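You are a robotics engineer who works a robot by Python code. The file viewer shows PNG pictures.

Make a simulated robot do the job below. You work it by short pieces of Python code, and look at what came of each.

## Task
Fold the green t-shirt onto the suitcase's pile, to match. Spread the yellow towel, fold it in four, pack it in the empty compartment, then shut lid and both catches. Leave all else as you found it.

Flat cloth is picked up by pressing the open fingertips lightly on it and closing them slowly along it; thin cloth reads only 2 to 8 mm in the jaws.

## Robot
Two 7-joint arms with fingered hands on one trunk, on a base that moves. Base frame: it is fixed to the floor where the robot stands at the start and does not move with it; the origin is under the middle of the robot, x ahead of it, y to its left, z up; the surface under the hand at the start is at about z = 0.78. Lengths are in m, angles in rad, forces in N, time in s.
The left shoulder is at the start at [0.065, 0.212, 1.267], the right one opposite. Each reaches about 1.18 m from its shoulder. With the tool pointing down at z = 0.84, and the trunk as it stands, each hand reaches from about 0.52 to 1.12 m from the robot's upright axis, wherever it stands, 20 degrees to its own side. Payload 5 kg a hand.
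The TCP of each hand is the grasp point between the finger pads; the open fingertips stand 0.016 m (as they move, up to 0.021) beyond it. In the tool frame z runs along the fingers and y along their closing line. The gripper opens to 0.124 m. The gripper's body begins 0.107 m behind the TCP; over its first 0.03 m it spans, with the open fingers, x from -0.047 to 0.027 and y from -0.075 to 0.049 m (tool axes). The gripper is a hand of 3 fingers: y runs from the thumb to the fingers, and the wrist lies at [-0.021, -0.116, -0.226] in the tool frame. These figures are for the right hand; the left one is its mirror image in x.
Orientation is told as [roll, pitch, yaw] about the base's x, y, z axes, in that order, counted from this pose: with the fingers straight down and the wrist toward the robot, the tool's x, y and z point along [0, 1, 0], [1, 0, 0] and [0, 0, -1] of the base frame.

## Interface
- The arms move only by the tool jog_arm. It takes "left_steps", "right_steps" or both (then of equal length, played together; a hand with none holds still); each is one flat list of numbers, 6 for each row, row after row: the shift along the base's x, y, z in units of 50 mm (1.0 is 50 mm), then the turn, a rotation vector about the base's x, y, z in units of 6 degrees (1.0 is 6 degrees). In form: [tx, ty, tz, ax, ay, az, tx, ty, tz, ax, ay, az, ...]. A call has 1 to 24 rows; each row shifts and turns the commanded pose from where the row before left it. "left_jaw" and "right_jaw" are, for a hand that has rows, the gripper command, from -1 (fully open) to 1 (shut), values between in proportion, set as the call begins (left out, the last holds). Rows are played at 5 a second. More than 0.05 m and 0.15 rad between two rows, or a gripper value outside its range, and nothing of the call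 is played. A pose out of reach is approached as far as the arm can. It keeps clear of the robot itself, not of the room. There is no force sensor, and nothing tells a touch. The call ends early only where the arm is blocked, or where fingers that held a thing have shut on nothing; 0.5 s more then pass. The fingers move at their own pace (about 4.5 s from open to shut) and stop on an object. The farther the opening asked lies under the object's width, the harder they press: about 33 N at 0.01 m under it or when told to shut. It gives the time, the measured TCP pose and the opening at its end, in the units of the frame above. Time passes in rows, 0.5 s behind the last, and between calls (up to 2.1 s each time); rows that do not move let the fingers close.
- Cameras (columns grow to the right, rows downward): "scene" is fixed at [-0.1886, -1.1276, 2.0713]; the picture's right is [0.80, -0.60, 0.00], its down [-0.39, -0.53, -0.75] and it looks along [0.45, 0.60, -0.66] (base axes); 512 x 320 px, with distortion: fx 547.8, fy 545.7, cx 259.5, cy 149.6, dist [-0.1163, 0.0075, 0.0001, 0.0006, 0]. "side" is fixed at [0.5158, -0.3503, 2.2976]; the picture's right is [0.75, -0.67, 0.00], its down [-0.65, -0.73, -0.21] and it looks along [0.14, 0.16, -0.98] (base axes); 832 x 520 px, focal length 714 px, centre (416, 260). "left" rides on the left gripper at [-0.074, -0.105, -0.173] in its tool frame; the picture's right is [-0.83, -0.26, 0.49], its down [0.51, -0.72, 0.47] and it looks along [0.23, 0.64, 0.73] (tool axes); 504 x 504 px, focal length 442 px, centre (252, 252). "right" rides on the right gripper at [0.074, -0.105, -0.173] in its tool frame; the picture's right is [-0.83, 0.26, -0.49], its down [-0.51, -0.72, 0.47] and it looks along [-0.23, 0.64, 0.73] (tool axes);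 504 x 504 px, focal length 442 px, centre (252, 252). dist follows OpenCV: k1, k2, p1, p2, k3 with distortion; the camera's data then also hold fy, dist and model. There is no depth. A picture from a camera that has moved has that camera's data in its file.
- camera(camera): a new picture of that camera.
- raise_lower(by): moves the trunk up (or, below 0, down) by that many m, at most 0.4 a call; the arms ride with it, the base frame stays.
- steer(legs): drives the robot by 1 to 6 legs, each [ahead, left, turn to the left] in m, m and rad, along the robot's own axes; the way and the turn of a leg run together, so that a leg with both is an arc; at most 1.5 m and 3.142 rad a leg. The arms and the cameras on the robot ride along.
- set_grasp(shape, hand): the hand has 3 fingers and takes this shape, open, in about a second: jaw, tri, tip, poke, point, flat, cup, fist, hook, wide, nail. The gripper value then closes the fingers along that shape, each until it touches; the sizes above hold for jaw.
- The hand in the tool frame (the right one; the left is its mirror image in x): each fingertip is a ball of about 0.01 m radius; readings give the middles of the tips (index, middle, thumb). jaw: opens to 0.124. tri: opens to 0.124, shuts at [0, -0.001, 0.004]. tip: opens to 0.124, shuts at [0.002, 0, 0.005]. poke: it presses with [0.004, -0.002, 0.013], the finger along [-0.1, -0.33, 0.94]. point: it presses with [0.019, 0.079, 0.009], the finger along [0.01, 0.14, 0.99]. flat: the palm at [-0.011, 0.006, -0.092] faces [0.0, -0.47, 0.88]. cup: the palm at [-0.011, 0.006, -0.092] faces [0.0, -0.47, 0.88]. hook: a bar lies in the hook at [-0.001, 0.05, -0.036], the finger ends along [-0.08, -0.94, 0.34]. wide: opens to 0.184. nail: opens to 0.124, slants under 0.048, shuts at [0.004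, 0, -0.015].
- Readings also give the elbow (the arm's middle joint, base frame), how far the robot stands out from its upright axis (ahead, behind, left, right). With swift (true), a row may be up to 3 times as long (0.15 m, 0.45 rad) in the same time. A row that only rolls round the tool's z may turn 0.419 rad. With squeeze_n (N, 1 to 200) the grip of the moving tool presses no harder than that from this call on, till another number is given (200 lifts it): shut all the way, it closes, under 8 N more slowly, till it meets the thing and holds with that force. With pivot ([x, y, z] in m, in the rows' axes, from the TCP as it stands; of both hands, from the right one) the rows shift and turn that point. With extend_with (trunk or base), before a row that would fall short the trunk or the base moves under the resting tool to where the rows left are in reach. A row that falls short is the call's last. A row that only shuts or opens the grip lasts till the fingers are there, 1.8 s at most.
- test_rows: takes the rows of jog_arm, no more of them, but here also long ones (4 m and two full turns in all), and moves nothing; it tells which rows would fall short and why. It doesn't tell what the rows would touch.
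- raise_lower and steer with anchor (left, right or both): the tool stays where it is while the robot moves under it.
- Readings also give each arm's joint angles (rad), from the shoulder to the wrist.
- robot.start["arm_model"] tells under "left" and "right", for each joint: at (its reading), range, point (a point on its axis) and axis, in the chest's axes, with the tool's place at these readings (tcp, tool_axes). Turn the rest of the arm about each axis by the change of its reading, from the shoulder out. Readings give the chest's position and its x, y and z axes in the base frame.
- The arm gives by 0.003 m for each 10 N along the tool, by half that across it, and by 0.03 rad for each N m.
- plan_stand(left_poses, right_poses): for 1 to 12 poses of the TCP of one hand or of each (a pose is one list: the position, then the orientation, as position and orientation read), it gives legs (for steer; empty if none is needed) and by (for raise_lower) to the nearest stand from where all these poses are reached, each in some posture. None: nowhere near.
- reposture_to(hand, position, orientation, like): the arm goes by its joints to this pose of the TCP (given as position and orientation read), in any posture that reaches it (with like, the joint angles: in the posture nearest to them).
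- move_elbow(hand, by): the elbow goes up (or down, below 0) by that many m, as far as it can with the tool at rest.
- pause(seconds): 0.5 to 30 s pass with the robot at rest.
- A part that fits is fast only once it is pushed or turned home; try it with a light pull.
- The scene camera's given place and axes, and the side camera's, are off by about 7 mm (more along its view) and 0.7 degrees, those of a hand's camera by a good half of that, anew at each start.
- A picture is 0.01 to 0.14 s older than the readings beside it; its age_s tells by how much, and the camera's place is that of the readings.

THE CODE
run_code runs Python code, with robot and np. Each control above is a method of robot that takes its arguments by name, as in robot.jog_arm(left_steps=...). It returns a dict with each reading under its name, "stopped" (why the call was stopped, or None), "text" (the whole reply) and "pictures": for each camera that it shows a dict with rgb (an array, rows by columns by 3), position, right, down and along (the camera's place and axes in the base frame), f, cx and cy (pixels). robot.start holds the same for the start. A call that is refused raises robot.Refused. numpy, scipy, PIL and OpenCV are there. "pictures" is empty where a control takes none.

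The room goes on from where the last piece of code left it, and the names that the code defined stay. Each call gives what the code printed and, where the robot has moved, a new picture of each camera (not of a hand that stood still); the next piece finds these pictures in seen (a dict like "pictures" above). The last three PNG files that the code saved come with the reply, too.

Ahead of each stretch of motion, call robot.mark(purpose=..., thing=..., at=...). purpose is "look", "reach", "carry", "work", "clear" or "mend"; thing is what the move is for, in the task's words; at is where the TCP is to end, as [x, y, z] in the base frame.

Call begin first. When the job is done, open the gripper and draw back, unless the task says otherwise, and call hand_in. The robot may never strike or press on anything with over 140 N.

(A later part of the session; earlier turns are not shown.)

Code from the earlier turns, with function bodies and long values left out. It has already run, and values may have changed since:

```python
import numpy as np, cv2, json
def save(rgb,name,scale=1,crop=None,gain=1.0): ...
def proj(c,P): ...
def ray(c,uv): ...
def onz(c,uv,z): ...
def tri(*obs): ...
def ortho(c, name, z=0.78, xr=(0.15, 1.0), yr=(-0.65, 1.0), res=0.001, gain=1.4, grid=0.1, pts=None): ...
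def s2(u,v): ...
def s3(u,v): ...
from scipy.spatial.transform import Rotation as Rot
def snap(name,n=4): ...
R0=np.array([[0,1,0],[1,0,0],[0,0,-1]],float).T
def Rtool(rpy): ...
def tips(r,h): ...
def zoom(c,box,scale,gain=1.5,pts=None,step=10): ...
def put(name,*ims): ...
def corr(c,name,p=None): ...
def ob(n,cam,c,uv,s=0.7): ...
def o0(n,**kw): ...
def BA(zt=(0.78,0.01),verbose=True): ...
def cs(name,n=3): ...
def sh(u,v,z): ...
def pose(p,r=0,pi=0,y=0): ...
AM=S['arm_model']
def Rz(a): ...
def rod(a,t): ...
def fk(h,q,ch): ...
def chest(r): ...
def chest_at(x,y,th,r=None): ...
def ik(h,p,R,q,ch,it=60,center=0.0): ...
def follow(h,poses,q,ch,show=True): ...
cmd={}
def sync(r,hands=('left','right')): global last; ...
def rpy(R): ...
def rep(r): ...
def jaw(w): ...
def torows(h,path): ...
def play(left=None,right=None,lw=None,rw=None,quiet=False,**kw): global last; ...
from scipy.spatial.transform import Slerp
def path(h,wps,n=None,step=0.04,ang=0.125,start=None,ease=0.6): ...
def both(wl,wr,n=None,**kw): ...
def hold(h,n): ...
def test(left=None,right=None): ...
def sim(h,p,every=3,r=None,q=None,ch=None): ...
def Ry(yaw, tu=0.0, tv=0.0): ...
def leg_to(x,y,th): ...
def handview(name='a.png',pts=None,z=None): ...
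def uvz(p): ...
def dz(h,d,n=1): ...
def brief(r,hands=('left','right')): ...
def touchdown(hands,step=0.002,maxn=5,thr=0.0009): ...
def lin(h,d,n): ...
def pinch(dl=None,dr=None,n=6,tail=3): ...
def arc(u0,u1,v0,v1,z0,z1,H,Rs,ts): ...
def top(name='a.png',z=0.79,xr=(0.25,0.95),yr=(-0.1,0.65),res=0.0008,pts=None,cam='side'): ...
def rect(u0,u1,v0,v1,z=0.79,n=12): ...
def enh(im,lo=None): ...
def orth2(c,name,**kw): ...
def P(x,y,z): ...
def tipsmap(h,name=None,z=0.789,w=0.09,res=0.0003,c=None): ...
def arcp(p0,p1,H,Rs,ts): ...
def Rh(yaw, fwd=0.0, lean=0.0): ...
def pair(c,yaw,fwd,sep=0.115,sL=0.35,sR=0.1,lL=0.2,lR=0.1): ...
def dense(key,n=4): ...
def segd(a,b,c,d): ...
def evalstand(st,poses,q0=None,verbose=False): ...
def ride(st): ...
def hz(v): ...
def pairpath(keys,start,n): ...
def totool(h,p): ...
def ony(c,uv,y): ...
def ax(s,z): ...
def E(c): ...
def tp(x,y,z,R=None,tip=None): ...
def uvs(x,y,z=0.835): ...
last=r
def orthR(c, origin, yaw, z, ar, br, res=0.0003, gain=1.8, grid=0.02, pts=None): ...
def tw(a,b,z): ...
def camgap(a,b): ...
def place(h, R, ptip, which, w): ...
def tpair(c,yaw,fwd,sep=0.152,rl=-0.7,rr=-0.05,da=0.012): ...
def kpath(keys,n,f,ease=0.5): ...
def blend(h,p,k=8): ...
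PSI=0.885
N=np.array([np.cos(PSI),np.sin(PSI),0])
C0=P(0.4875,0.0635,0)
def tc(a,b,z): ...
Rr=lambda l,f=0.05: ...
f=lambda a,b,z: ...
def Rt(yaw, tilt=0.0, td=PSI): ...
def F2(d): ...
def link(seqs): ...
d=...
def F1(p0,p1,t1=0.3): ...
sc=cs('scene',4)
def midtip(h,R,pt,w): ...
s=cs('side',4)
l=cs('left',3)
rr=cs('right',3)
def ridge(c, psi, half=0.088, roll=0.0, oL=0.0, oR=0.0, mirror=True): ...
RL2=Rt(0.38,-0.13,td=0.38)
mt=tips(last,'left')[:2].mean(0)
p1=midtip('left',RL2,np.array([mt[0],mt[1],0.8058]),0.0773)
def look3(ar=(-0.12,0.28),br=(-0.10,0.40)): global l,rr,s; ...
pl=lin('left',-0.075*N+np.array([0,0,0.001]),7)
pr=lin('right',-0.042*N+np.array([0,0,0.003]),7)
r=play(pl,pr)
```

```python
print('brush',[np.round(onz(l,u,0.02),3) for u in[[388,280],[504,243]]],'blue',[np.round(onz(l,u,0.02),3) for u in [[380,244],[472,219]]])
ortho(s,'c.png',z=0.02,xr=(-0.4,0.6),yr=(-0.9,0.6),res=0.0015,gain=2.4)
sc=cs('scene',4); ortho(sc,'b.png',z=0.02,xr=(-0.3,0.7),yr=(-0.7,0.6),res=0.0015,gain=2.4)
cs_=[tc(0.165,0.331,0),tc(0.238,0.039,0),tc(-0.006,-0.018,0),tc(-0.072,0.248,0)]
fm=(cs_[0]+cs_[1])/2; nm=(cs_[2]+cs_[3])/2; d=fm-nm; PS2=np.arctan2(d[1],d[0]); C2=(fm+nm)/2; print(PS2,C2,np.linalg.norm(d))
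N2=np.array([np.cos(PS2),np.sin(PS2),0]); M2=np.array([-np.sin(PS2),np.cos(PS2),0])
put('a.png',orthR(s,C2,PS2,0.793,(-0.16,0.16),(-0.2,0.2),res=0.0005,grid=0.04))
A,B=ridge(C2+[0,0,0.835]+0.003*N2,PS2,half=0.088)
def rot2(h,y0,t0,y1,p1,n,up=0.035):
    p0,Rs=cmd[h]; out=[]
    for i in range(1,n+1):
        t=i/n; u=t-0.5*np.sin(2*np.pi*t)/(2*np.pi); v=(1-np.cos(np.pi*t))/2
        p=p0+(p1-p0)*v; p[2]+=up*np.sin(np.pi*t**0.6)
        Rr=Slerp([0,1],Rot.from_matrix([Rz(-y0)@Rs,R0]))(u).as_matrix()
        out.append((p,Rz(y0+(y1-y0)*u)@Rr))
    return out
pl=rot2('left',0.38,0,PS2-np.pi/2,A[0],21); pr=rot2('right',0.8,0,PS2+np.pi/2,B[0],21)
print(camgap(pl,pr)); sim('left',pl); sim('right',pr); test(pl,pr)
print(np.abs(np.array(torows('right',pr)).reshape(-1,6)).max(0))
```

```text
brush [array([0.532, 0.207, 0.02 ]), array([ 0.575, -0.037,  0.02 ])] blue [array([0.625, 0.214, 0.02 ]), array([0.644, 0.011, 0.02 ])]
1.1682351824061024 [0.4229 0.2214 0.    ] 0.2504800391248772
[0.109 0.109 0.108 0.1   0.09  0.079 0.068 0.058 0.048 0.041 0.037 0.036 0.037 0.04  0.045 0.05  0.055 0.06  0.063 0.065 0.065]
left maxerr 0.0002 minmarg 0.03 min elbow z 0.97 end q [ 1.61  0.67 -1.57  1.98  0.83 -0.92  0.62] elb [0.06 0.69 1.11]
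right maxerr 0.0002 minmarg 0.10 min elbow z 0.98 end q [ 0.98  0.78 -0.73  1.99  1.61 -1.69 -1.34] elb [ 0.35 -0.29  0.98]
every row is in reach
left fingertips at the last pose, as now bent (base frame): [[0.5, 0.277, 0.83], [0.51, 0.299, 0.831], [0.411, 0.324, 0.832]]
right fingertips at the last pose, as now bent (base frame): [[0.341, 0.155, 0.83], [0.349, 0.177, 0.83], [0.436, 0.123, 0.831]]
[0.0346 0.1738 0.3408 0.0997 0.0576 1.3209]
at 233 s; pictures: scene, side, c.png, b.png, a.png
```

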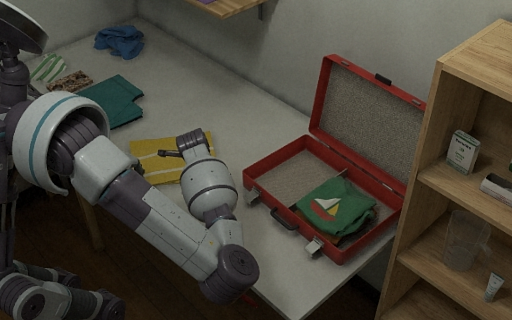

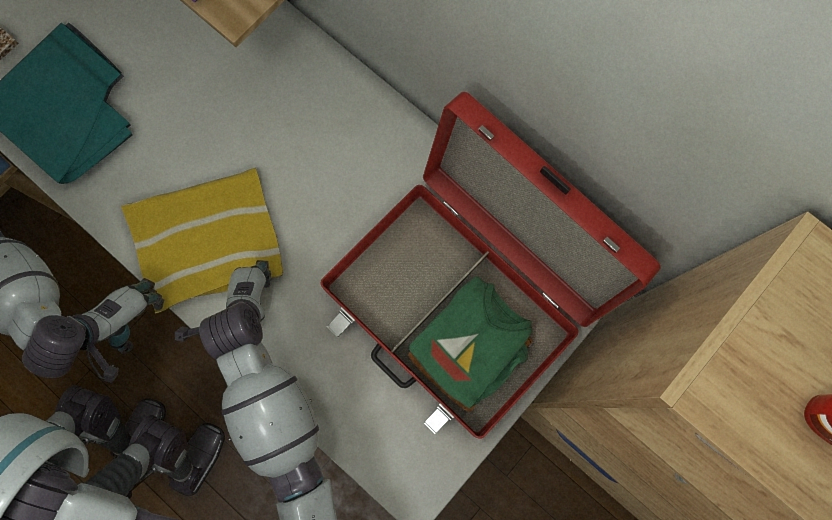

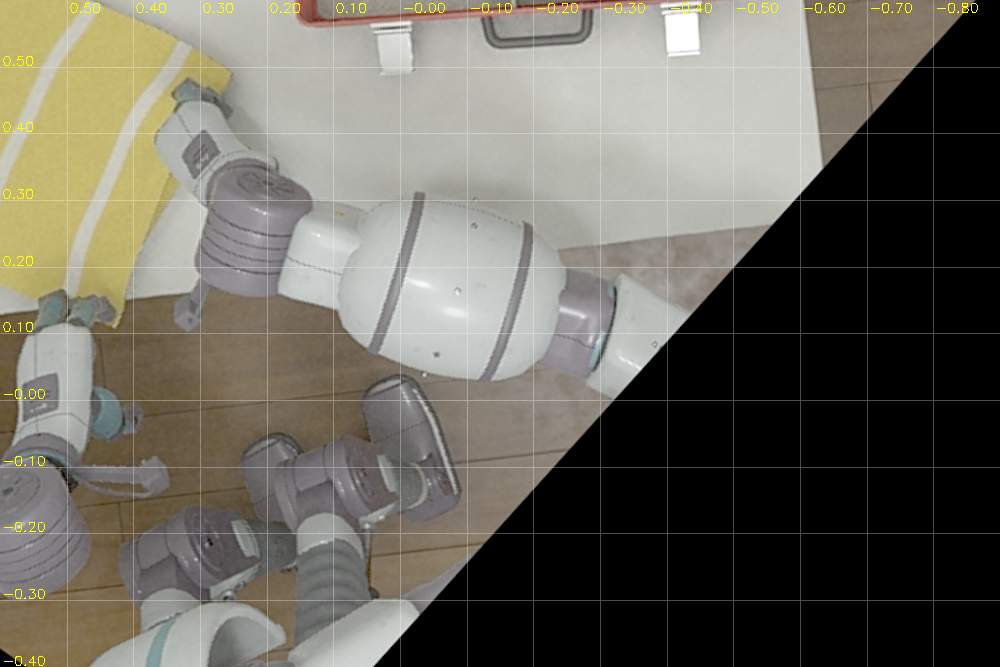

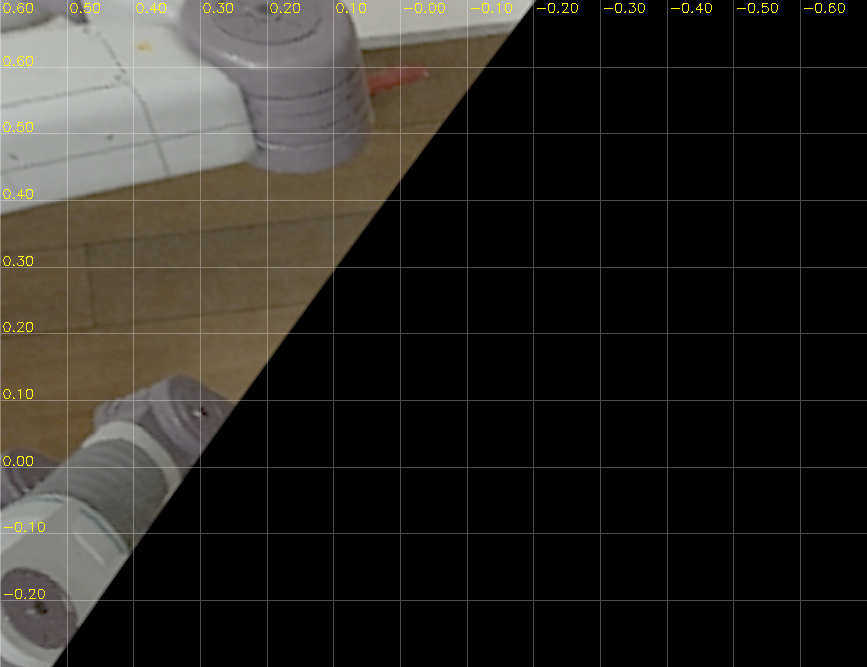

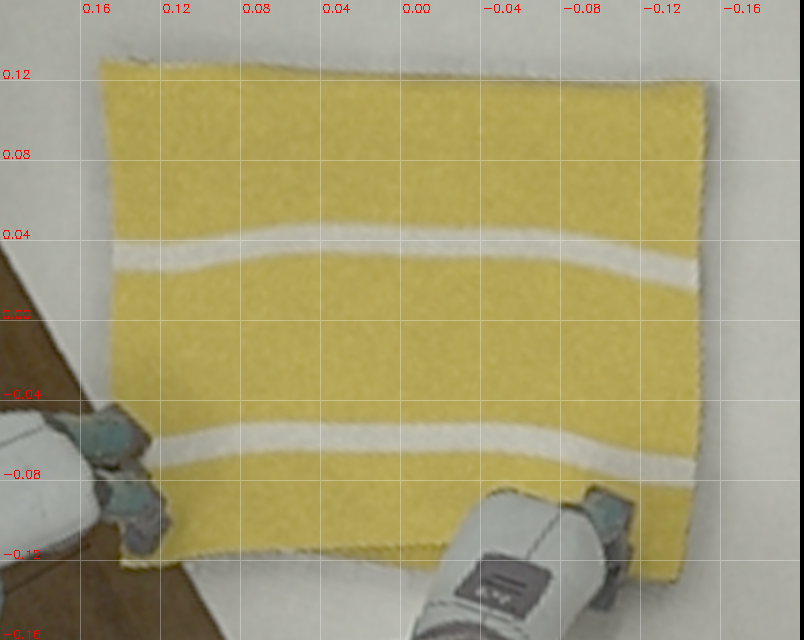

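```python
A,B=ridge(C2+[0,0,0.825]+0.001*N2-0.001*M2,PS2,half=0.085)
pl=rot2('left',0.38,0,PS2-np.pi/2,A[0],21,up=0.04); pr=rot2('right',0.8,0,PS2+np.pi/2,B[0],21,up=0.04)
print(camgap(pl,pr).min())
robot.mark(purpose='reach',thing='yellow towel',at=[float(A[0][0]),float(A[0][1]),0.805])
r=play(pl,pr,lw=0.054,rw=0.054); brief(r)
def look4(z=0.793):
    global s,l,rr
    s=cs('side',4); l=cs('left',3); rr=cs('right',3)
    pts=np.vstack([tips(last,'left'),tips(last,'right')])
    put('a.png',orthR(s,C2,PS2,z,(-0.16,0.16),(-0.2,0.2),res=0.0005,grid=0.04,pts=pts))
    put('b.png',orthR(l,C2,PS2,z,(-0.16,0.16),(-0.18,0.18),res=0.0006,grid=0.04,pts=pts),orthR(rr,C2,PS2,z,(-0.16,0.16),(-0.18,0.18),res=0.0006,grid=0.04,pts=pts))
look4()
```

```text
0.033
t 238.0 stopped None base [-0.1297, 0.0653, 0.449] chest z 1.2759
  left [0.4577, 0.2992, 0.8245] [-0.002, 0.002, -0.4] w 0.0546 d [ 0.0002 -0.0009 -0.0005] tipz [0.8196 0.8206 0.8216] elb [0.06 0.68 1.1 ] q [ 1.58  0.65 -1.56  1.97  0.81 -0.93  0.62]
  right [0.3906, 0.1446, 0.8251] [0.0, -0.002, 2.742] w 0.0539 d [-0.0003  0.0009  0.0001] tipz [0.8204 0.82   0.8209] elb [ 0.35 -0.29  0.97] q [ 0.97  0.77 -0.74  1.97  1.59 -1.69 -1.35]
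l cmdz 0.8250 d [ 0.2 -0.9 -0.5] ori [-1.  3.  3.] tips [4.8 3.8 3. ] | r cmdz 0.8250 d [-0.3  0.9  0.1] ori [1. 2. 3.] tips [4.8 5.2 4.1]
at 238 s; pictures: scene, right, left, side, a.png, b.png
```

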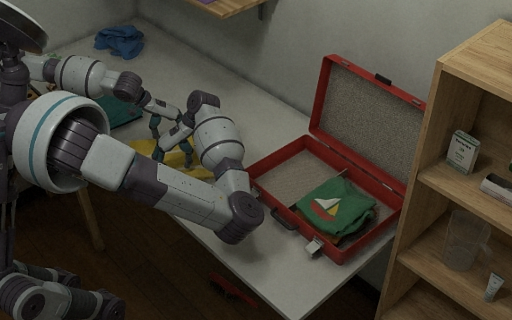

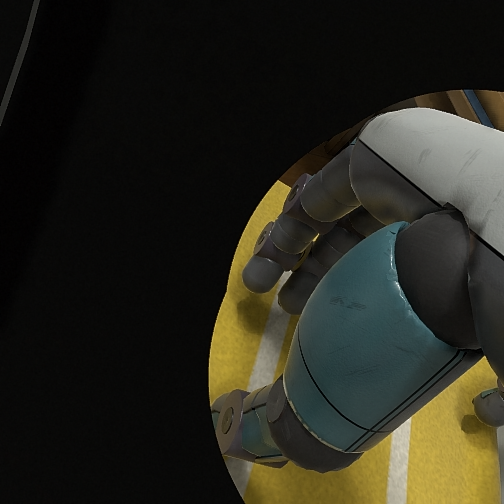

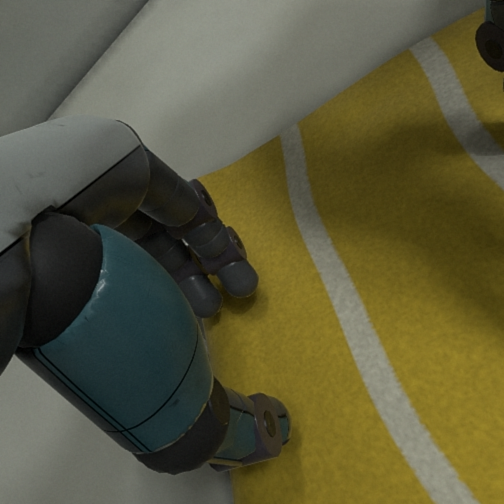

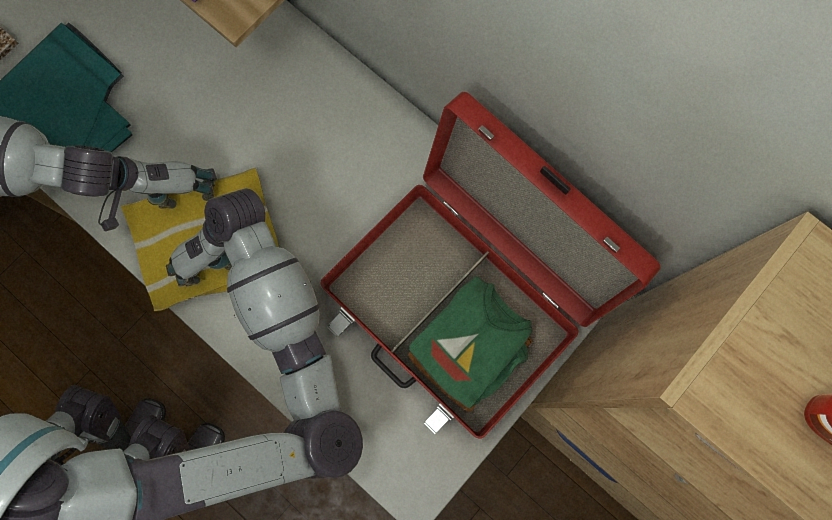

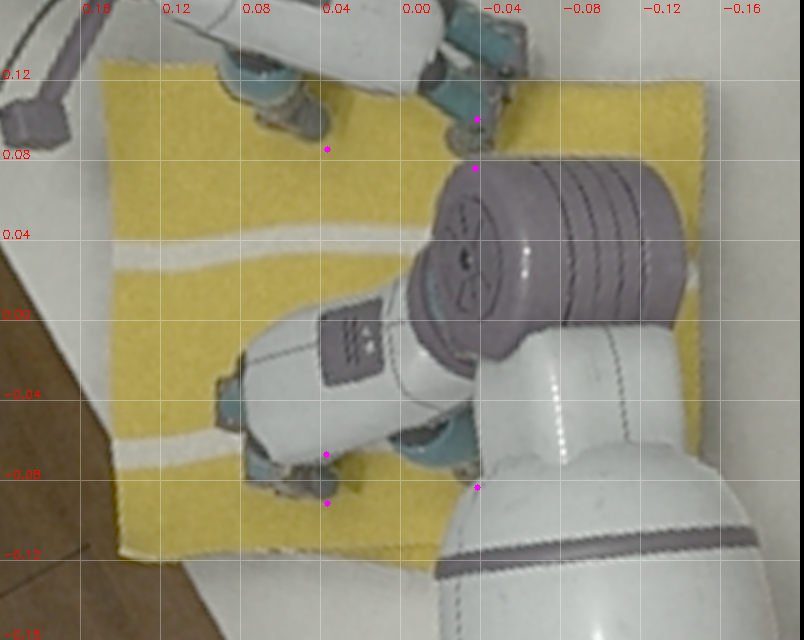

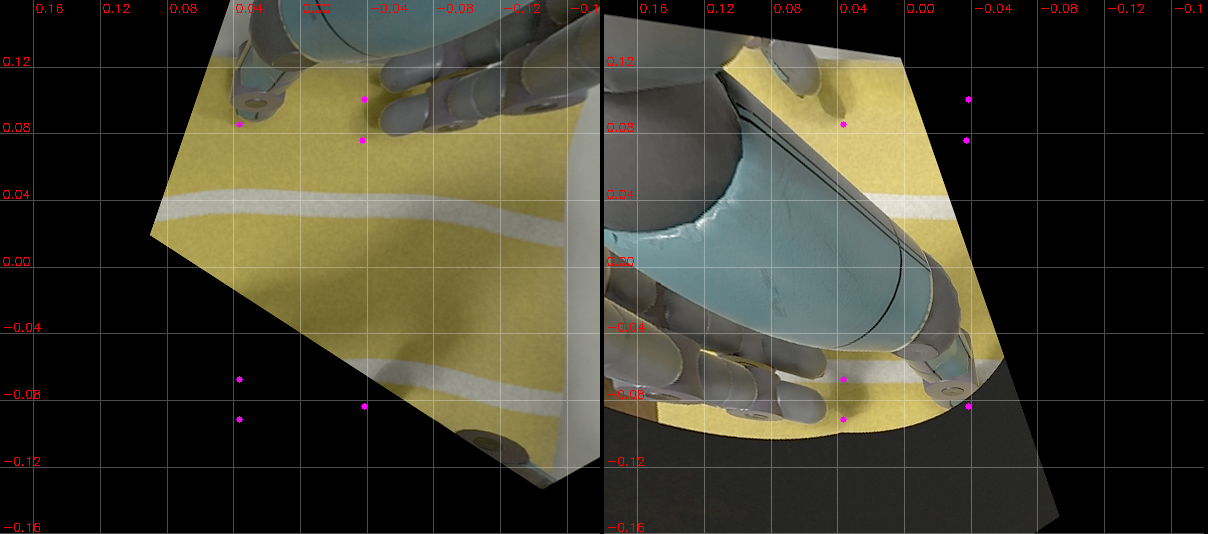

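```python
f0={h:np.array(last[h+'_fingertips']) for h in('left','right')}
RLp=Rh(PS2-np.pi/2,0.025)@R0; RRp=Rh(PS2+np.pi/2,0.015)@R0
pL=A[0].copy(); pL[2]=0.8055; pR=B[0].copy(); pR[2]=0.805
a,b=both([(pL,RLp)],[(pR,RRp)],n=4)
r=play(a,b); brief(r)
for h in f0: print(h,np.round((np.array(r[h+'_fingertips'])-f0[h])*1000,1).tolist())
```

```text
t 239.3 stopped None base [-0.1298, 0.0653, 0.449] chest z 1.2768
  left [0.4578, 0.2989, 0.8073] [0.0, -0.024, -0.398] w 0.0546 d [ 0.0003 -0.0012  0.0018] tipz [0.8034 0.8031 0.8034] elb [0.05 0.68 1.09] q [ 1.55  0.66 -1.57  1.96  0.76 -0.88  0.64]
  right [0.3907, 0.144, 0.8056] [-0.002, -0.01, 2.74] w 0.0539 d [-0.0002  0.0003  0.0006] tipz [0.8012 0.8008 0.8011] elb [ 0.35 -0.29  0.97] q [ 0.95  0.77 -0.74  1.94  1.57 -1.67 -1.39]
l cmdz 0.8055 d [ 0.3 -1.2  1.8] ori [0. 1. 5.] tips [4.8 5.1 3. ] | r cmdz 0.8050 d [-0.2  0.3  0.6] ori [-0. -5.  1.] tips [4.8 5.2 4.1]
left [[0.0, 0.0, 0.0], [0.1, -0.3, 1.3], [0.0, 0.0, 0.0]]
right [[0.0, 0.0, 0.0], [0.0, 0.0, 0.0], [0.0, 0.0, 0.0]]
at 239 s; pictures: scene, right, left, side
```

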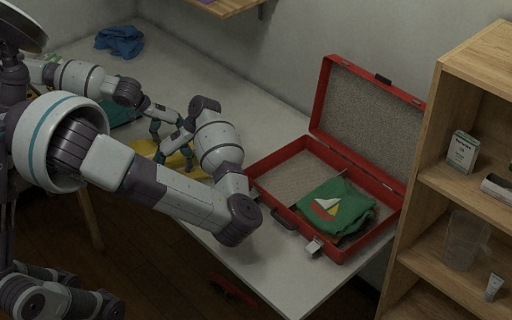

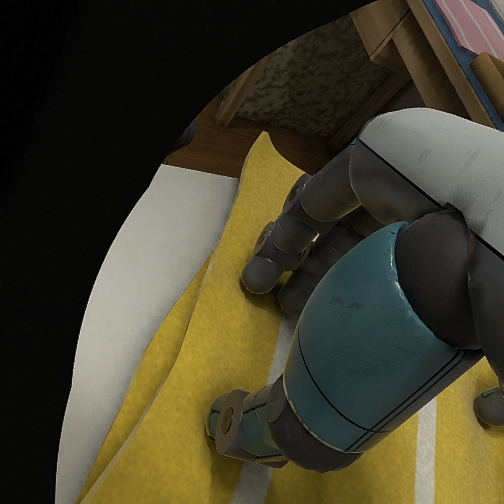

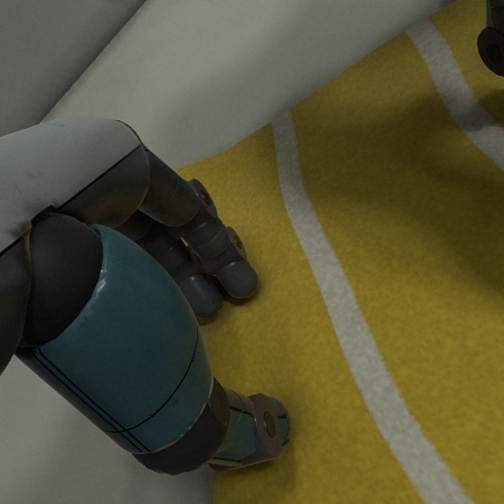

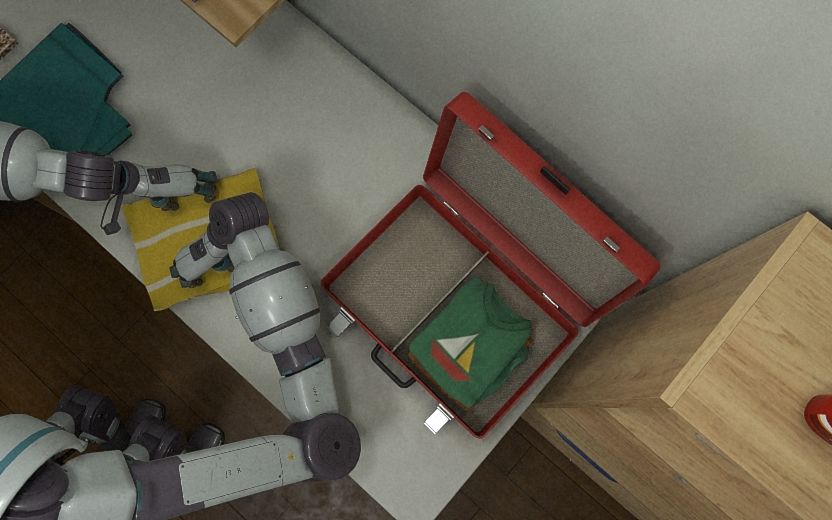

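```python
r=play(dz('left',-0.0005),dz('right',-0.0025),quiet=True); brief(r)
robot.mark(purpose='work',thing='yellow towel',at=[float(v) for v in cmd['left'][0]])
r=play(hold('left',9)+dz('left',0.002,3),hold('right',9)+dz('right',0.002,3),lw=0,rw=0); brief(r)
print(r['left_fingertips'],r['right_fingertips'])
s=cs('side',4); l=cs('left',3); rr=cs('right',3)
put('a.png',orthR(s,C2,PS2,0.793,(-0.16,0.16),(-0.2,0.2),res=0.0005,grid=0.04))
put('b.png',zoom(E(l),(150,100,504,504),2,gain=1.1,step=0),zoom(E(rr),(50,100,404,504),2,gain=1.1,step=0))
```

```text
l cmdz 0.8050 d [ 0.4 -1.1  2.1] ori [0. 1. 4.] tips [4.8 5.2 3. ] | r cmdz 0.8025 d [-0.9  0.   1.2] ori [-1. -6.  1.] tips [4.8 5.2 4.1]
t 245.0 stopped None base [-0.1297, 0.0653, 0.449] chest z 1.2767
  left [0.457, 0.2977, 0.8098] [0.0, -0.026, -0.398] w 0.0 d [-0.0005 -0.0024  0.0028] tipz [0.8048 0.8048 0.8051] elb [0.05 0.68 1.1 ] q [ 1.55  0.66 -1.57  1.97  0.76 -0.88  0.64]
  right [0.3902, 0.1436, 0.8061] [-0.003, -0.009, 2.742] w 0.0 d [-0.0007 -0.0001  0.0016] tipz [0.8    0.8016 0.8015] elb [ 0.34 -0.29  0.97] q [ 0.95  0.77 -0.74  1.95  1.57 -1.67 -1.39]
l cmdz 0.8070 d [-0.5 -2.4  2.8] ori [-0. -1.  5.] tips [5.1 5.1 4.3] | r cmdz 0.8045 d [-0.7 -0.1  1.6] ori [ 0. -7.  3.] tips [6.1 4.6 4.4]
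[[-0.0076, 0.0038, 0.0051], [0.0161, 0.0022, 0.0051], [-0.0008, -0.0163, 0.0043]] [[0.0096, 0.0045, 0.0061], [-0.0172, 0.0039, 0.0046], [0.0, -0.0179, 0.0044]]
at 245 s; pictures: scene, right, left, side, a.png, b.png
```

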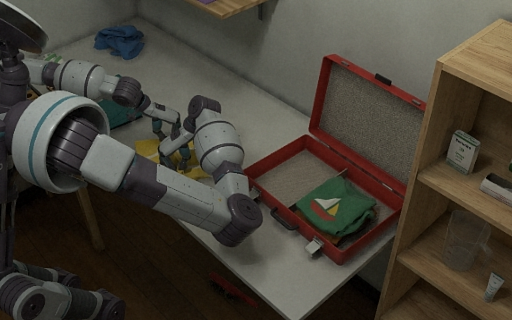

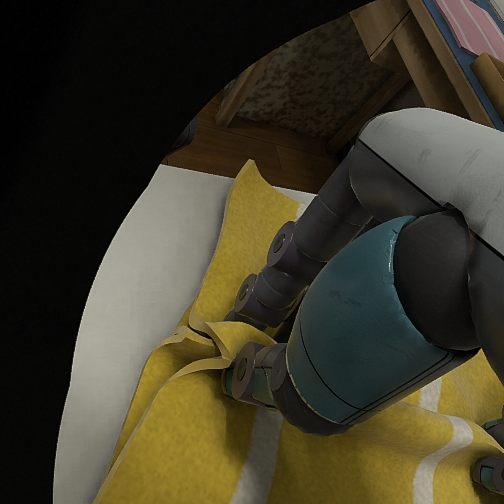

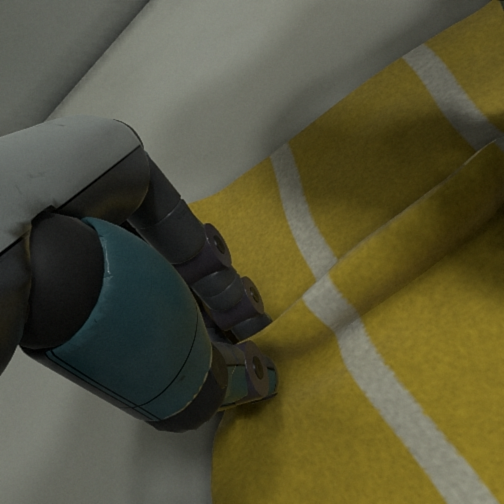

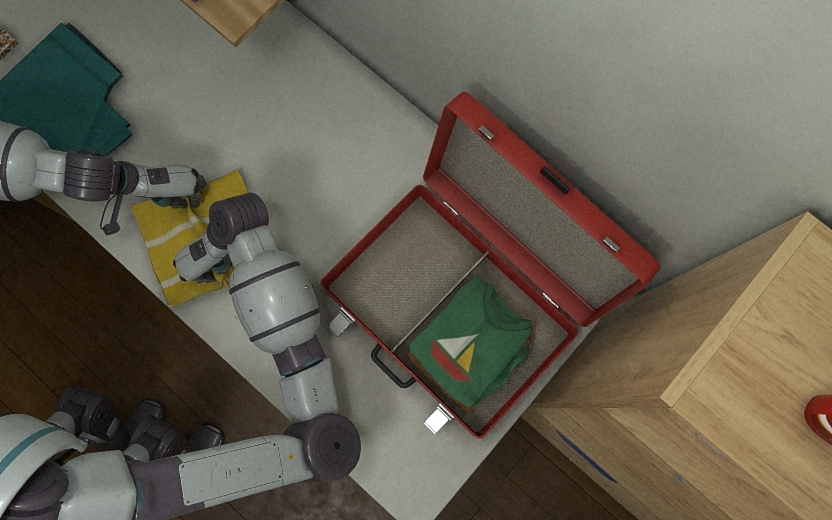

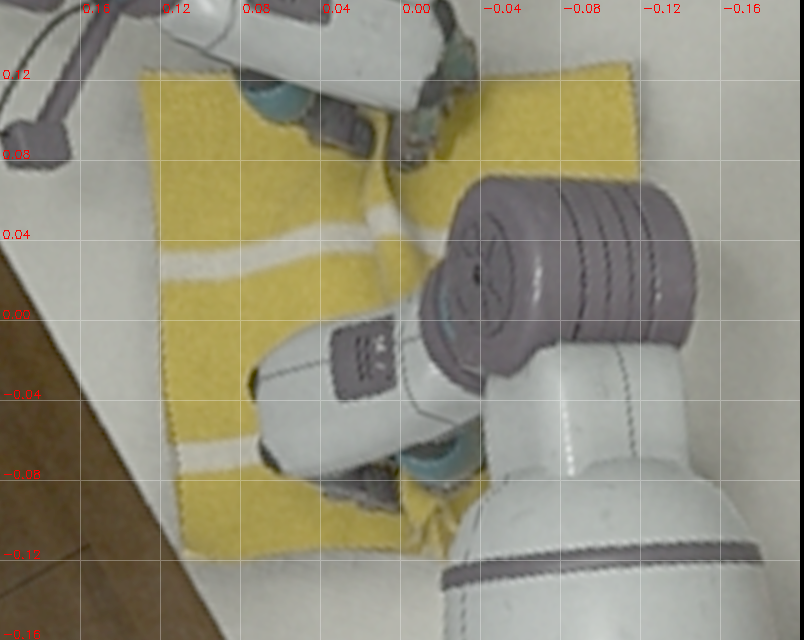

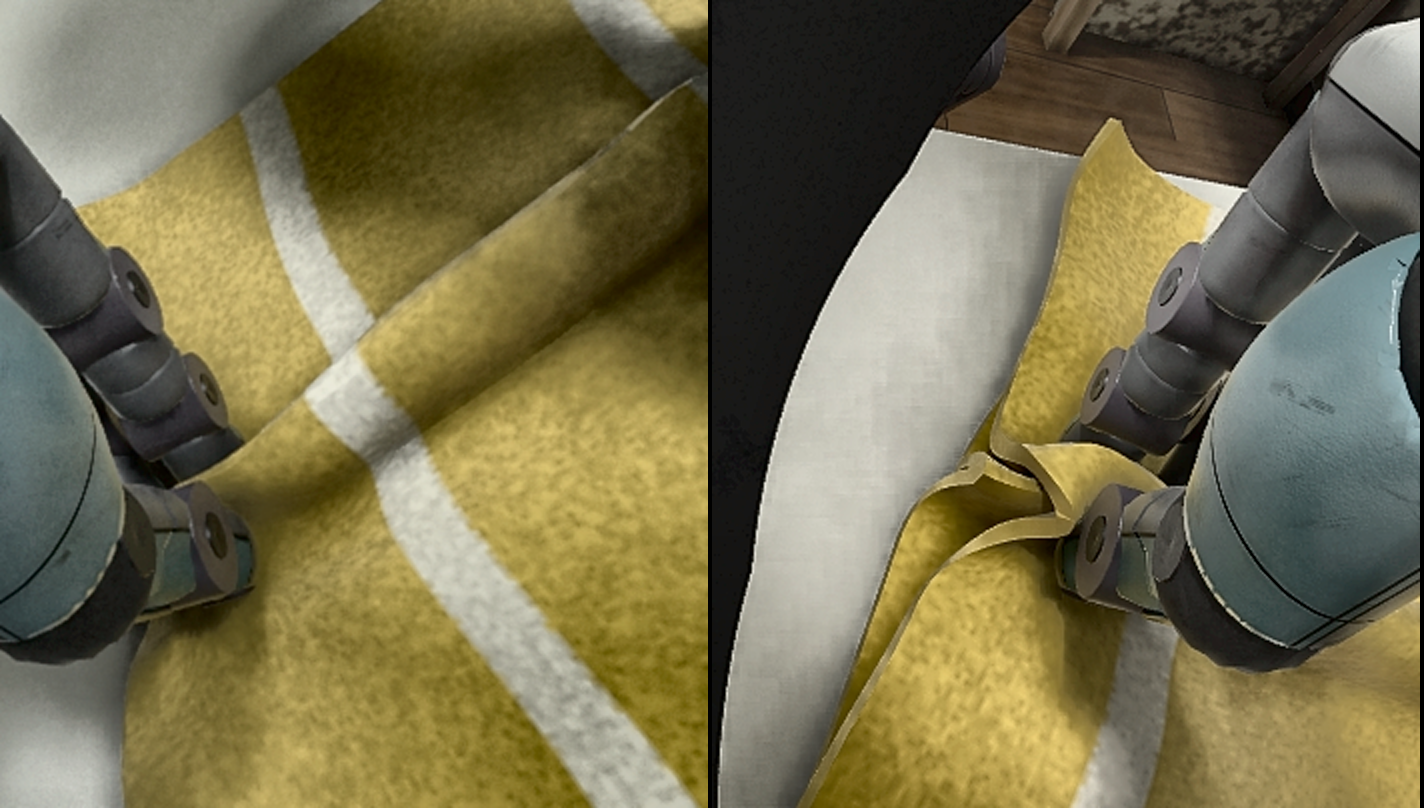

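```python
robot.mark(purpose='work',thing='yellow towel',at=[float(cmd['left'][0][0]),float(cmd['left'][0][1]),0.97])
a,b=both([(cmd['left'][0]+[0,0,0.085],cmd['left'][1])],[(cmd['right'][0]+[0,0,0.0885],cmd['right'][1])],n=8)
r=play(a,b); brief(r)
s=cs('side',4); l=cs('left',3); rr=cs('right',3); sc=cs('scene',4)
put('a.png',zoom(s,(90,130,310,330),4,step=0),zoom(sc,(100,90,240,210),6,step=0))
put('b.png',zoom(E(l),(0,0,504,504),1.5,gain=1.1,step=0),zoom(E(rr),(0,0,504,504),1.5,gain=1.1,step=0))
```

```text
t 247.1 stopped None base [-0.1297, 0.0653, 0.449] chest z 1.2755
  left [0.4573, 0.2986, 0.8916] [0.0, -0.023, -0.4] w 0.0 d [-0.0002 -0.0015 -0.0004] tipz [0.8866 0.8866 0.8869] elb [0.06 0.69 1.14] q [ 1.66  0.68 -1.52  2.05  0.88 -0.98  0.63]
  right [0.391, 0.1445, 0.893] [-0.002, -0.01, 2.742] w 0.0 d [ 0.0001  0.0008 -0.    ] tipz [0.8869 0.8879 0.8884] elb [ 0.37 -0.28  0.99] q [ 1.04  0.78 -0.69  2.03  1.69 -1.75 -1.26]
l cmdz 0.8920 d [-0.2 -1.5 -0.4] ori [1. 2. 3.] tips [5.1 5.1 4.3] | r cmdz 0.8930 d [ 0.1  0.8 -0. ] ori [-0. -5.  3.] tips [6.1 5.2 4.4]
at 247 s; pictures: scene, right, left, side, a.png, b.png
```

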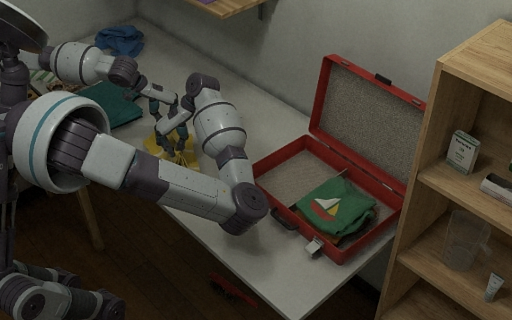

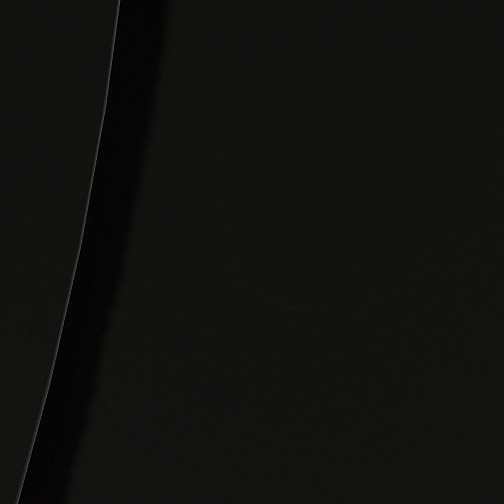

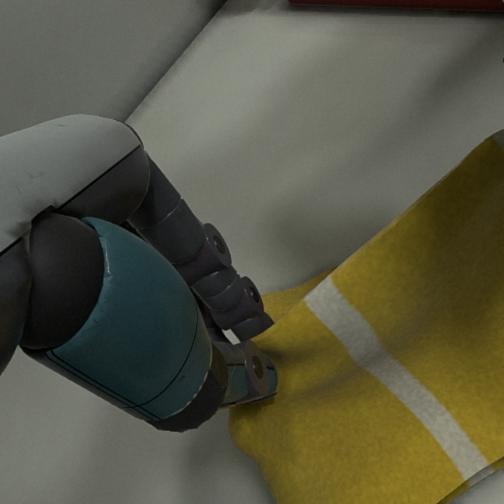

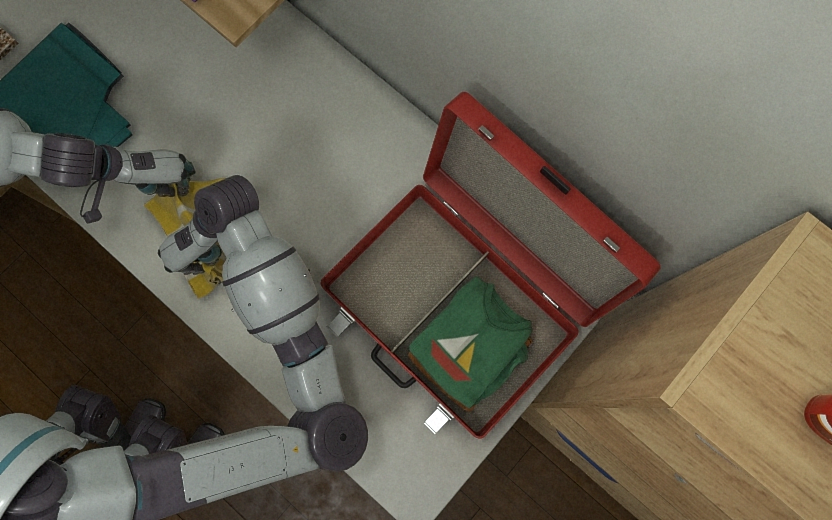

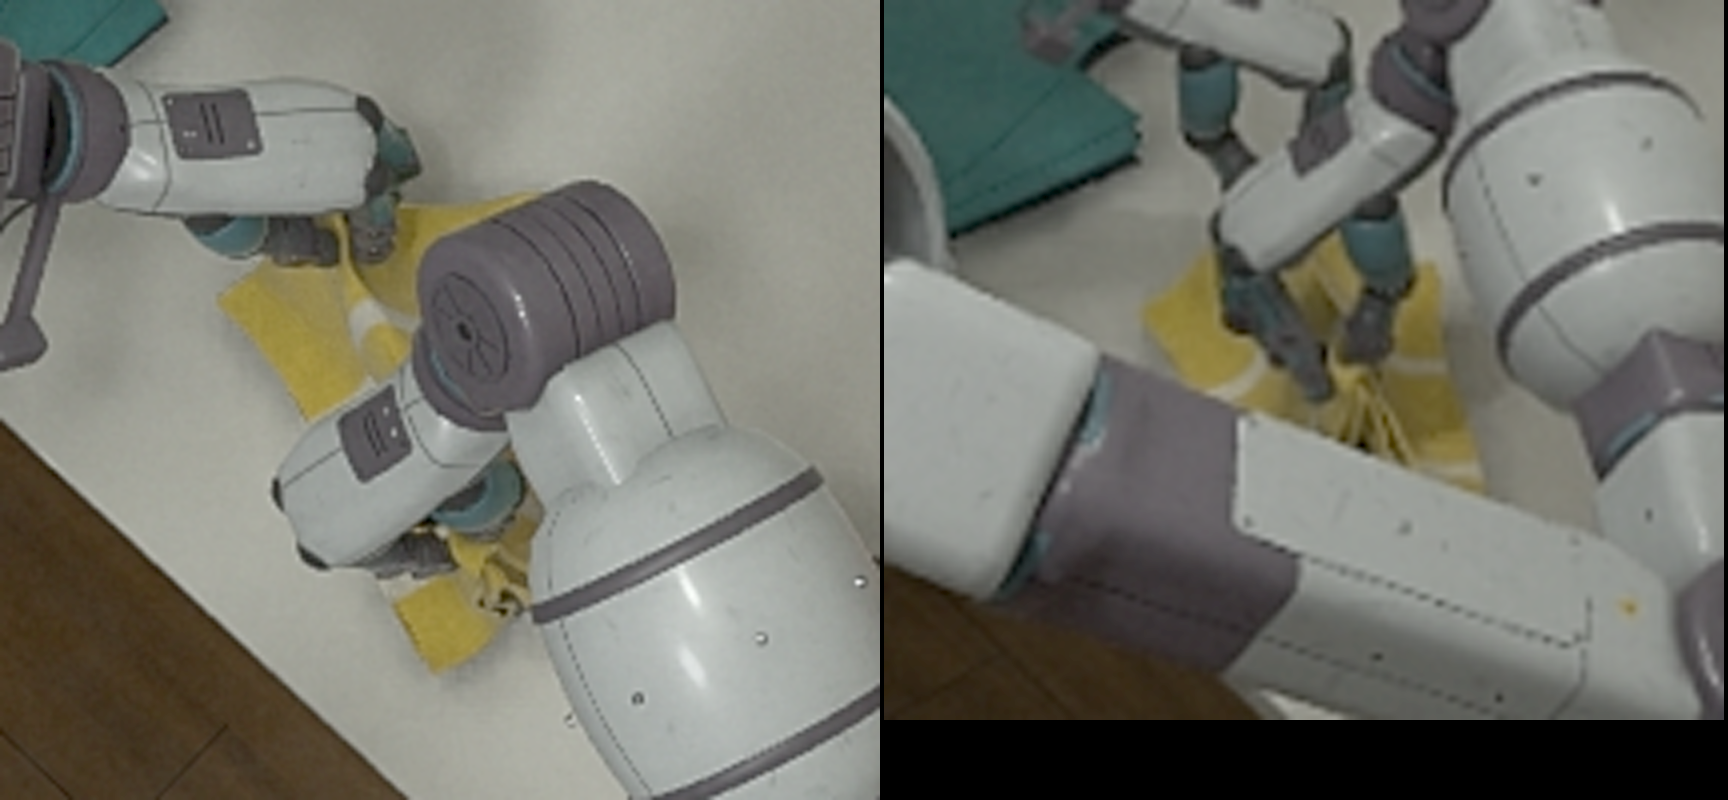

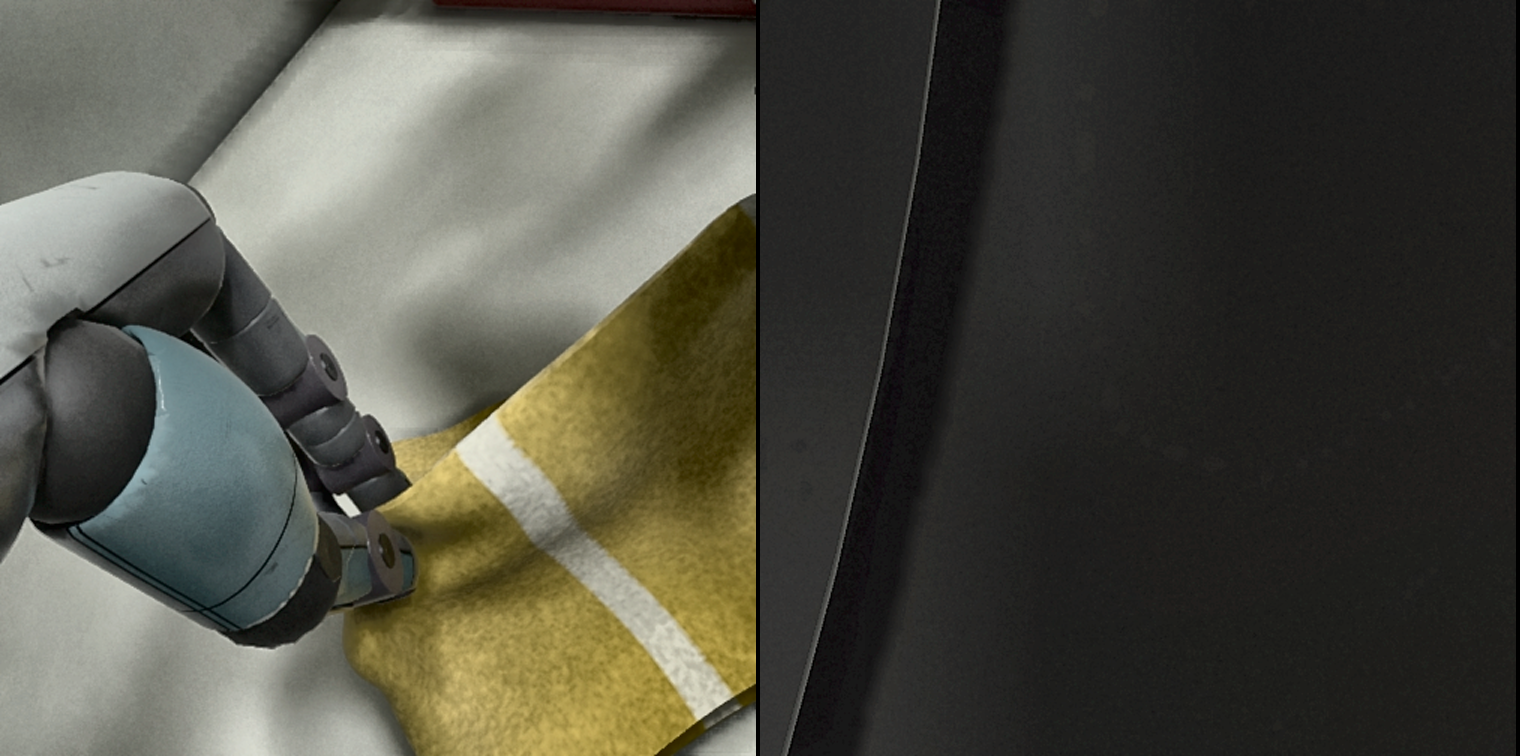

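```python
def ridge2(c,psi,roll=0.0,half=0.085,oL=0.0,oR=0.0):
    n=np.array([np.cos(psi),np.sin(psi),0]); m=np.array([-np.sin(psi),np.cos(psi),0]); c=np.array(c,float); Q=rod(n,roll)
    return (c+n*half,Q@rod(-m,oL)@Rh(psi-np.pi/2,0.025)@R0),(c-n*half,Q@rod(m,oR)@Rh(psi+np.pi/2,0.015)@R0)
c0=(cmd['left'][0]+cmd['right'][0])/2; print(c0,[np.round(x[0],4) for x in ridge2(c0,PS2)],cmd['left'][0],cmd['right'][0])
b0=np.array(last['robot x, y, heading'])
for c1,p1 in (([0.55,0.14,0.98],0.45),([0.60,0.11,0.98],0.3)):
    pl,pr=kpath([(c0,PS2),([c0[0]+0.015,c0[1]-0.005,0.945],PS2-0.12),(c1,p1)],14,ridge2)
    ql=sim('left',pl); qr=sim('right',pr)
    for st1 in ([0.0,-0.05,-0.1],[0.0,-0.12,0.0],[-0.03,-0.05,-0.05]):
        q={'left':ql,'right':qr}; mm=9; me=0
        for t in np.linspace(0,1,7)[1:]:
            ch=chest_at(*(b0+(np.array(st1)-b0)*t),r=last)
            for h,(p,R) in(('left',pl[-1]),('right',pr[-1])):
                q[h],e,J=ik(h,p,R,q[h],ch); mm=min(mm,np.minimum(q[h]-AM[h]['rg'][:,0],AM[h]['rg'][:,1]-q[h]).min()); me=max(me,e)
                if t==1: print('   ',h,np.round(q[h],2),np.round(J[3],2),np.round(J[5],2))
        print(st1,round(me,4),round(mm,2))
```

```text
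[0.4242 0.2219 0.8925] [array([0.4575, 0.3001, 0.8925]), array([0.3909, 0.1437, 0.8925])] [0.4575 0.3001 0.892 ] [0.3909 0.1437 0.893 ]
left maxerr 0.0000 minmarg 0.47 min elbow z 1.14 end q [ 1.81  0.22 -1.43  1.38  1.67 -1.03 -0.5 ] elb [0.23 0.55 1.18]
right maxerr 0.0002 minmarg 0.26 min elbow z 0.99 end q [ 1.    0.97 -0.45  2.07  1.68 -1.5  -0.76] elb [ 0.36 -0.36  1.04]
    left [ 1.7   1.35 -1.38  2.09  1.69 -0.88 -0.38] [0.27 0.6  1.23] [0.59 0.3  1.2 ]
    right [ 1.31  0.17 -1.    1.97  1.41 -1.61 -0.57] [ 0.42 -0.36  0.98] [0.54 0.   1.2 ]
[0.0, -0.05, -0.1] 0.0001 0.4
    left [ 1.68  1.3  -1.34  1.98  1.8  -0.94 -0.56] [0.23 0.54 1.22] [0.59 0.3  1.2 ]
    right [ 1.32  0.14 -1.    1.93  1.35 -1.57 -0.5 ] [ 0.45 -0.37  0.98] [0.54 0.   1.2 ]
[0.0, -0.12, 0.0] 0.0001 0.43
    left [ 1.71  1.23 -1.37  1.99  1.7  -0.92 -0.41] [0.26 0.59 1.22] [0.59 0.3  1.2 ]
    right [ 1.32  0.21 -0.96  1.93  1.42 -1.61 -0.6 ] [ 0.41 -0.36  0.98] [0.54 0.   1.2 ]
[-0.03, -0.05, -0.05] 0.0001 0.4
left maxerr 0.0000 minmarg 0.42 min elbow z 1.15 end q [ 1.82  0.02 -1.4   1.07  1.78 -1.13 -0.78] elb [0.28 0.47 1.18]
right maxerr 0.0002 minmarg 0.26 min elbow z 1.00 end q [ 0.99  1.   -0.42  2.    1.65 -1.46 -0.72] elb [ 0.35 -0.38  1.05]
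    left [ 1.7   1.17 -1.34  1.92  1.77 -0.97 -0.55] [0.34 0.56 1.21] [0.67 0.26 1.2 ]
    right [ 1.32  0.21 -0.96  1.93  1.37 -1.57 -0.52] [ 0.42 -0.38  0.98] [ 0.57 -0.02  1.2 ]
[0.0, -0.05, -0.1] 0.0001 0.43
    left [ 1.69  1.12 -1.31  1.82  1.85 -1.04 -0.7 ] [0.3  0.51 1.2 ] [0.67 0.26 1.2 ]
    right [ 1.33  0.18 -0.97  1.9   1.31 -1.54 -0.45] [ 0.46 -0.39  0.99] [ 0.57 -0.02  1.2 ]
[0.0, -0.12, 0.0] 0.0002 0.46
    left [ 1.71  1.05 -1.33  1.81  1.78 -1.01 -0.59] [0.33 0.54 1.2 ] [0.67 0.26 1.2 ]
    right [ 1.33  0.25 -0.92  1.89  1.38 -1.57 -0.56] [ 0.41 -0.37  0.99] [ 0.57 -0.02  1.2 ]
[-0.03, -0.05, -0.05] 0.0002 0.44
at 247 s; pictures: none, as the robot has not moved
```

```python
print([np.round(onz(s,u,1.245),3) for u in([236,45],[280,0],[185,0])])
def boxd(p,o,Rb,lo,hi):
    q=(np.atleast_2d(p)-o)@Rb; return np.linalg.norm(np.maximum(0,np.maximum(np.array(lo)-q,q-np.array(hi))),axis=1)
def spheres(h,q,ch):
    t,Rt_,Pj,Aj=fk(h,q,ch); el,wr,sh=Pj[3],Pj[5],Pj[1]; d=el-wr; L=np.linalg.norm(d); d/=L; out=[]
    for u in np.arange(0,L+0.01,0.02): out.append((wr+d*u,0.08 if 0.09<u<0.23 else 0.06))
    for u in np.linspace(0,1,10): out.append((el+(sh-el)*u,0.07))
    sg=1 if h=='right' else -1
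    for u in np.linspace(0,1,5): out.append((wr+(t+Rt_@np.array([0,0.02,-0.11])-wr)*u,0.055-0.02*u))
    out.append((t+Rt_@np.array([0.074*sg,-0.105,-0.173]),0.025))
    return np.array([o[0] for o in out]),np.array([o[1] for o in out])
YS=0.067; HG=np.array([0.862,-0.235,0.852])
def clear(h,q,ch,lid=1.76):
    Pp,rad=spheres(h,q,ch)
    sh=(boxd(Pp,np.array([0.688,0.266,1.225]),Rz(0.1),[0,0,-0.003],[0.3,0.8,0.025])-rad).min()
    Rl=Rz(YS)@rod(np.array([0,1.,0]),lid)
    ld=(boxd(Pp,HG,Rl,[-0.30,-0.226,0],[0,0.226,0.05])-rad).min()
    bk=(boxd(Pp,np.array([0.74,-0.5345,0]),Rz(0.119),[0,-0.8,0],[0.3,0,1.446])-rad).min()
    tb=(boxd(Pp,np.array([0.29,0,0]),Rz(0.118),[0,-0.55,0],[0.7,1.2,0.785])-rad).min()
    return np.array([sh,ld,bk,tb])
def nullmove(h,q,ch,dzv):
    t,Rt_,Pj,Aj=fk(h,q,ch); z0=Pj[3][2]; q=np.array(q)
    for i in range(200):
        _,_,Pj,Aj=fk(h,q,ch)
        if (Pj[3][2]-z0-dzv)*np.sign(dzv)>=0: break
        J=np.vstack([np.cross(Aj,t-Pj).T,0.3*Aj.T]); nv=np.linalg.svd(J)[2][-1]
        if (fk(h,q+1e-3*nv,ch)[2][3][2]-Pj[3][2])*dzv<0: nv=-nv
        q,_,_=ik(h,t,Rt_,q+0.02*nv,ch)
    return q
def run(h,pp,q,ch,lid=1.76,show=0):
    cl=[];mm=9;me=0
    for k,(p,R) in enumerate(pp):
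        q,e,J=ik(h,p,R,q,ch); cl.append(clear(h,q,ch,lid)); mm=min(mm,np.minimum(q-AM[h]['rg'][:,0],AM[h]['rg'][:,1]-q).min()); me=max(me,e)
        if show and (k%show==0 or k==len(pp)-1): print('   ',h[0],np.round(p,3),np.round(q,2),'elb',np.round(J[3],2),'wr',np.round(J[5],2),np.round(cl[-1],3))
    return q,np.round(np.min(cl,0),3),round(mm,2),round(me,4)
c1=[0.53,0.10,0.975]; p1=0.45
pl,pr=kpath([(c0,PS2,0),([c0[0]+0.015,c0[1]-0.005,0.945],PS2-0.12,0),(c1,p1,0)],14,ridge2)
ch0=chest(last)
ql,*o=run('left',pl,np.array(last['left_joint angles']),ch0); print(o); qr,*o=run('right',pr,np.array(last['right_joint angles']),ch0); print(o)
keys=[(c1,p1,0),([0.62,0.05,0.97],0.2,0.25),([0.688,0.0,0.95],YS,0.4),([0.693,-0.085,0.925],YS,0.45),([0.698,-0.15,0.885],YS,0.5),([0.70,-0.19,0.85],YS,0.5)]
p2l,p2r=kpath(keys,22,ridge2)
for st1 in ([0.0,-0.05,-0.1],[0.0,-0.15,0.0],[0.0,-0.22,0.1]):
    q={'left':ql,'right':qr}
    for t in np.linspace(0,1,7)[1:]:
        ch=chest_at(*(b0+(np.array(st1)-b0)*t),r=last)
        for h,(p,R) in(('left',pl[-1]),('right',pr[-1])): q[h],e,J=ik(h,p,R,q[h],ch)
    for de in(0,-0.1,-0.2):
        qq=nullmove('left',q['left'],ch,de) if de else q['left']
        print(st1,de,run('left',p2l,qq,ch)[1:],run('right',p2r,q['right'],ch)[1:])
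```

```text
[array([0.689, 0.264, 1.245]), array([0.792, 0.279, 1.245]), array([0.678, 0.382, 1.245])]
[array([0.058, 0.266, 0.633, 0.196]), np.float64(0.47), np.float64(0.0)]
[array([0.187, 0.323, 0.354, 0.139]), np.float64(0.26), np.float64(0.0002)]
[0.0, -0.05, -0.1] 0 (array([-0.02 ,  0.039,  0.239,  0.119]), np.float64(0.37), np.float64(0.0002)) (array([0.281, 0.184, 0.097, 0.069]), np.float64(0.4), np.float64(0.0002))
[0.0, -0.05, -0.1] -0.1 (array([0.002, 0.039, 0.239, 0.119]), np.float64(0.37), np.float64(0.0002)) (array([0.281, 0.184, 0.097, 0.069]), np.float64(0.4), np.float64(0.0002))
[0.0, -0.05, -0.1] -0.2 (array([0.014, 0.039, 0.239, 0.119]), np.float64(0.27), np.float64(0.0002)) (array([0.281, 0.184, 0.097, 0.069]), np.float64(0.4), np.float64(0.0002))
[0.0, -0.15, 0.0] 0 (array([0.004, 0.039, 0.239, 0.119]), np.float64(0.49), np.float64(0.0002)) (array([0.281, 0.184, 0.097, 0.057]), np.float64(0.45), np.float64(0.0002))
[0.0, -0.15, 0.0] -0.1 (array([0.018, 0.039, 0.239, 0.119]), np.float64(0.36), np.float64(0.0002)) (array([0.281, 0.184, 0.097, 0.057]), np.float64(0.45), np.float64(0.0002))
[0.0, -0.15, 0.0] -0.2 (array([0.02 , 0.039, 0.239, 0.119]), np.float64(0.24), np.float64(0.0002)) (array([0.281, 0.184, 0.097, 0.057]), np.float64(0.45), np.float64(0.0002))
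[0.0, -0.22, 0.1] 0 (array([0.019, 0.039, 0.239, 0.119]), np.float64(0.61), np.float64(0.0002)) (array([0.281, 0.184, 0.097, 0.057]), np.float64(0.48), np.float64(0.0002))
[0.0, -0.22, 0.1] -0.1 (array([0.02 , 0.039, 0.239, 0.119]), np.float64(0.36), np.float64(0.0002)) (array([0.281, 0.184, 0.097, 0.057]), np.float64(0.48), np.float64(0.0002))
[0.0, -0.22, 0.1] -0.2 (array([0.02 , 0.039, 0.239, 0.119]), np.float64(0.22), np.float64(0.0002)) (array([0.281, 0.184, 0.097, 0.057]), np.float64(0.48), np.float64(0.0002))
at 247 s; pictures: none, as the robot has not moved
```

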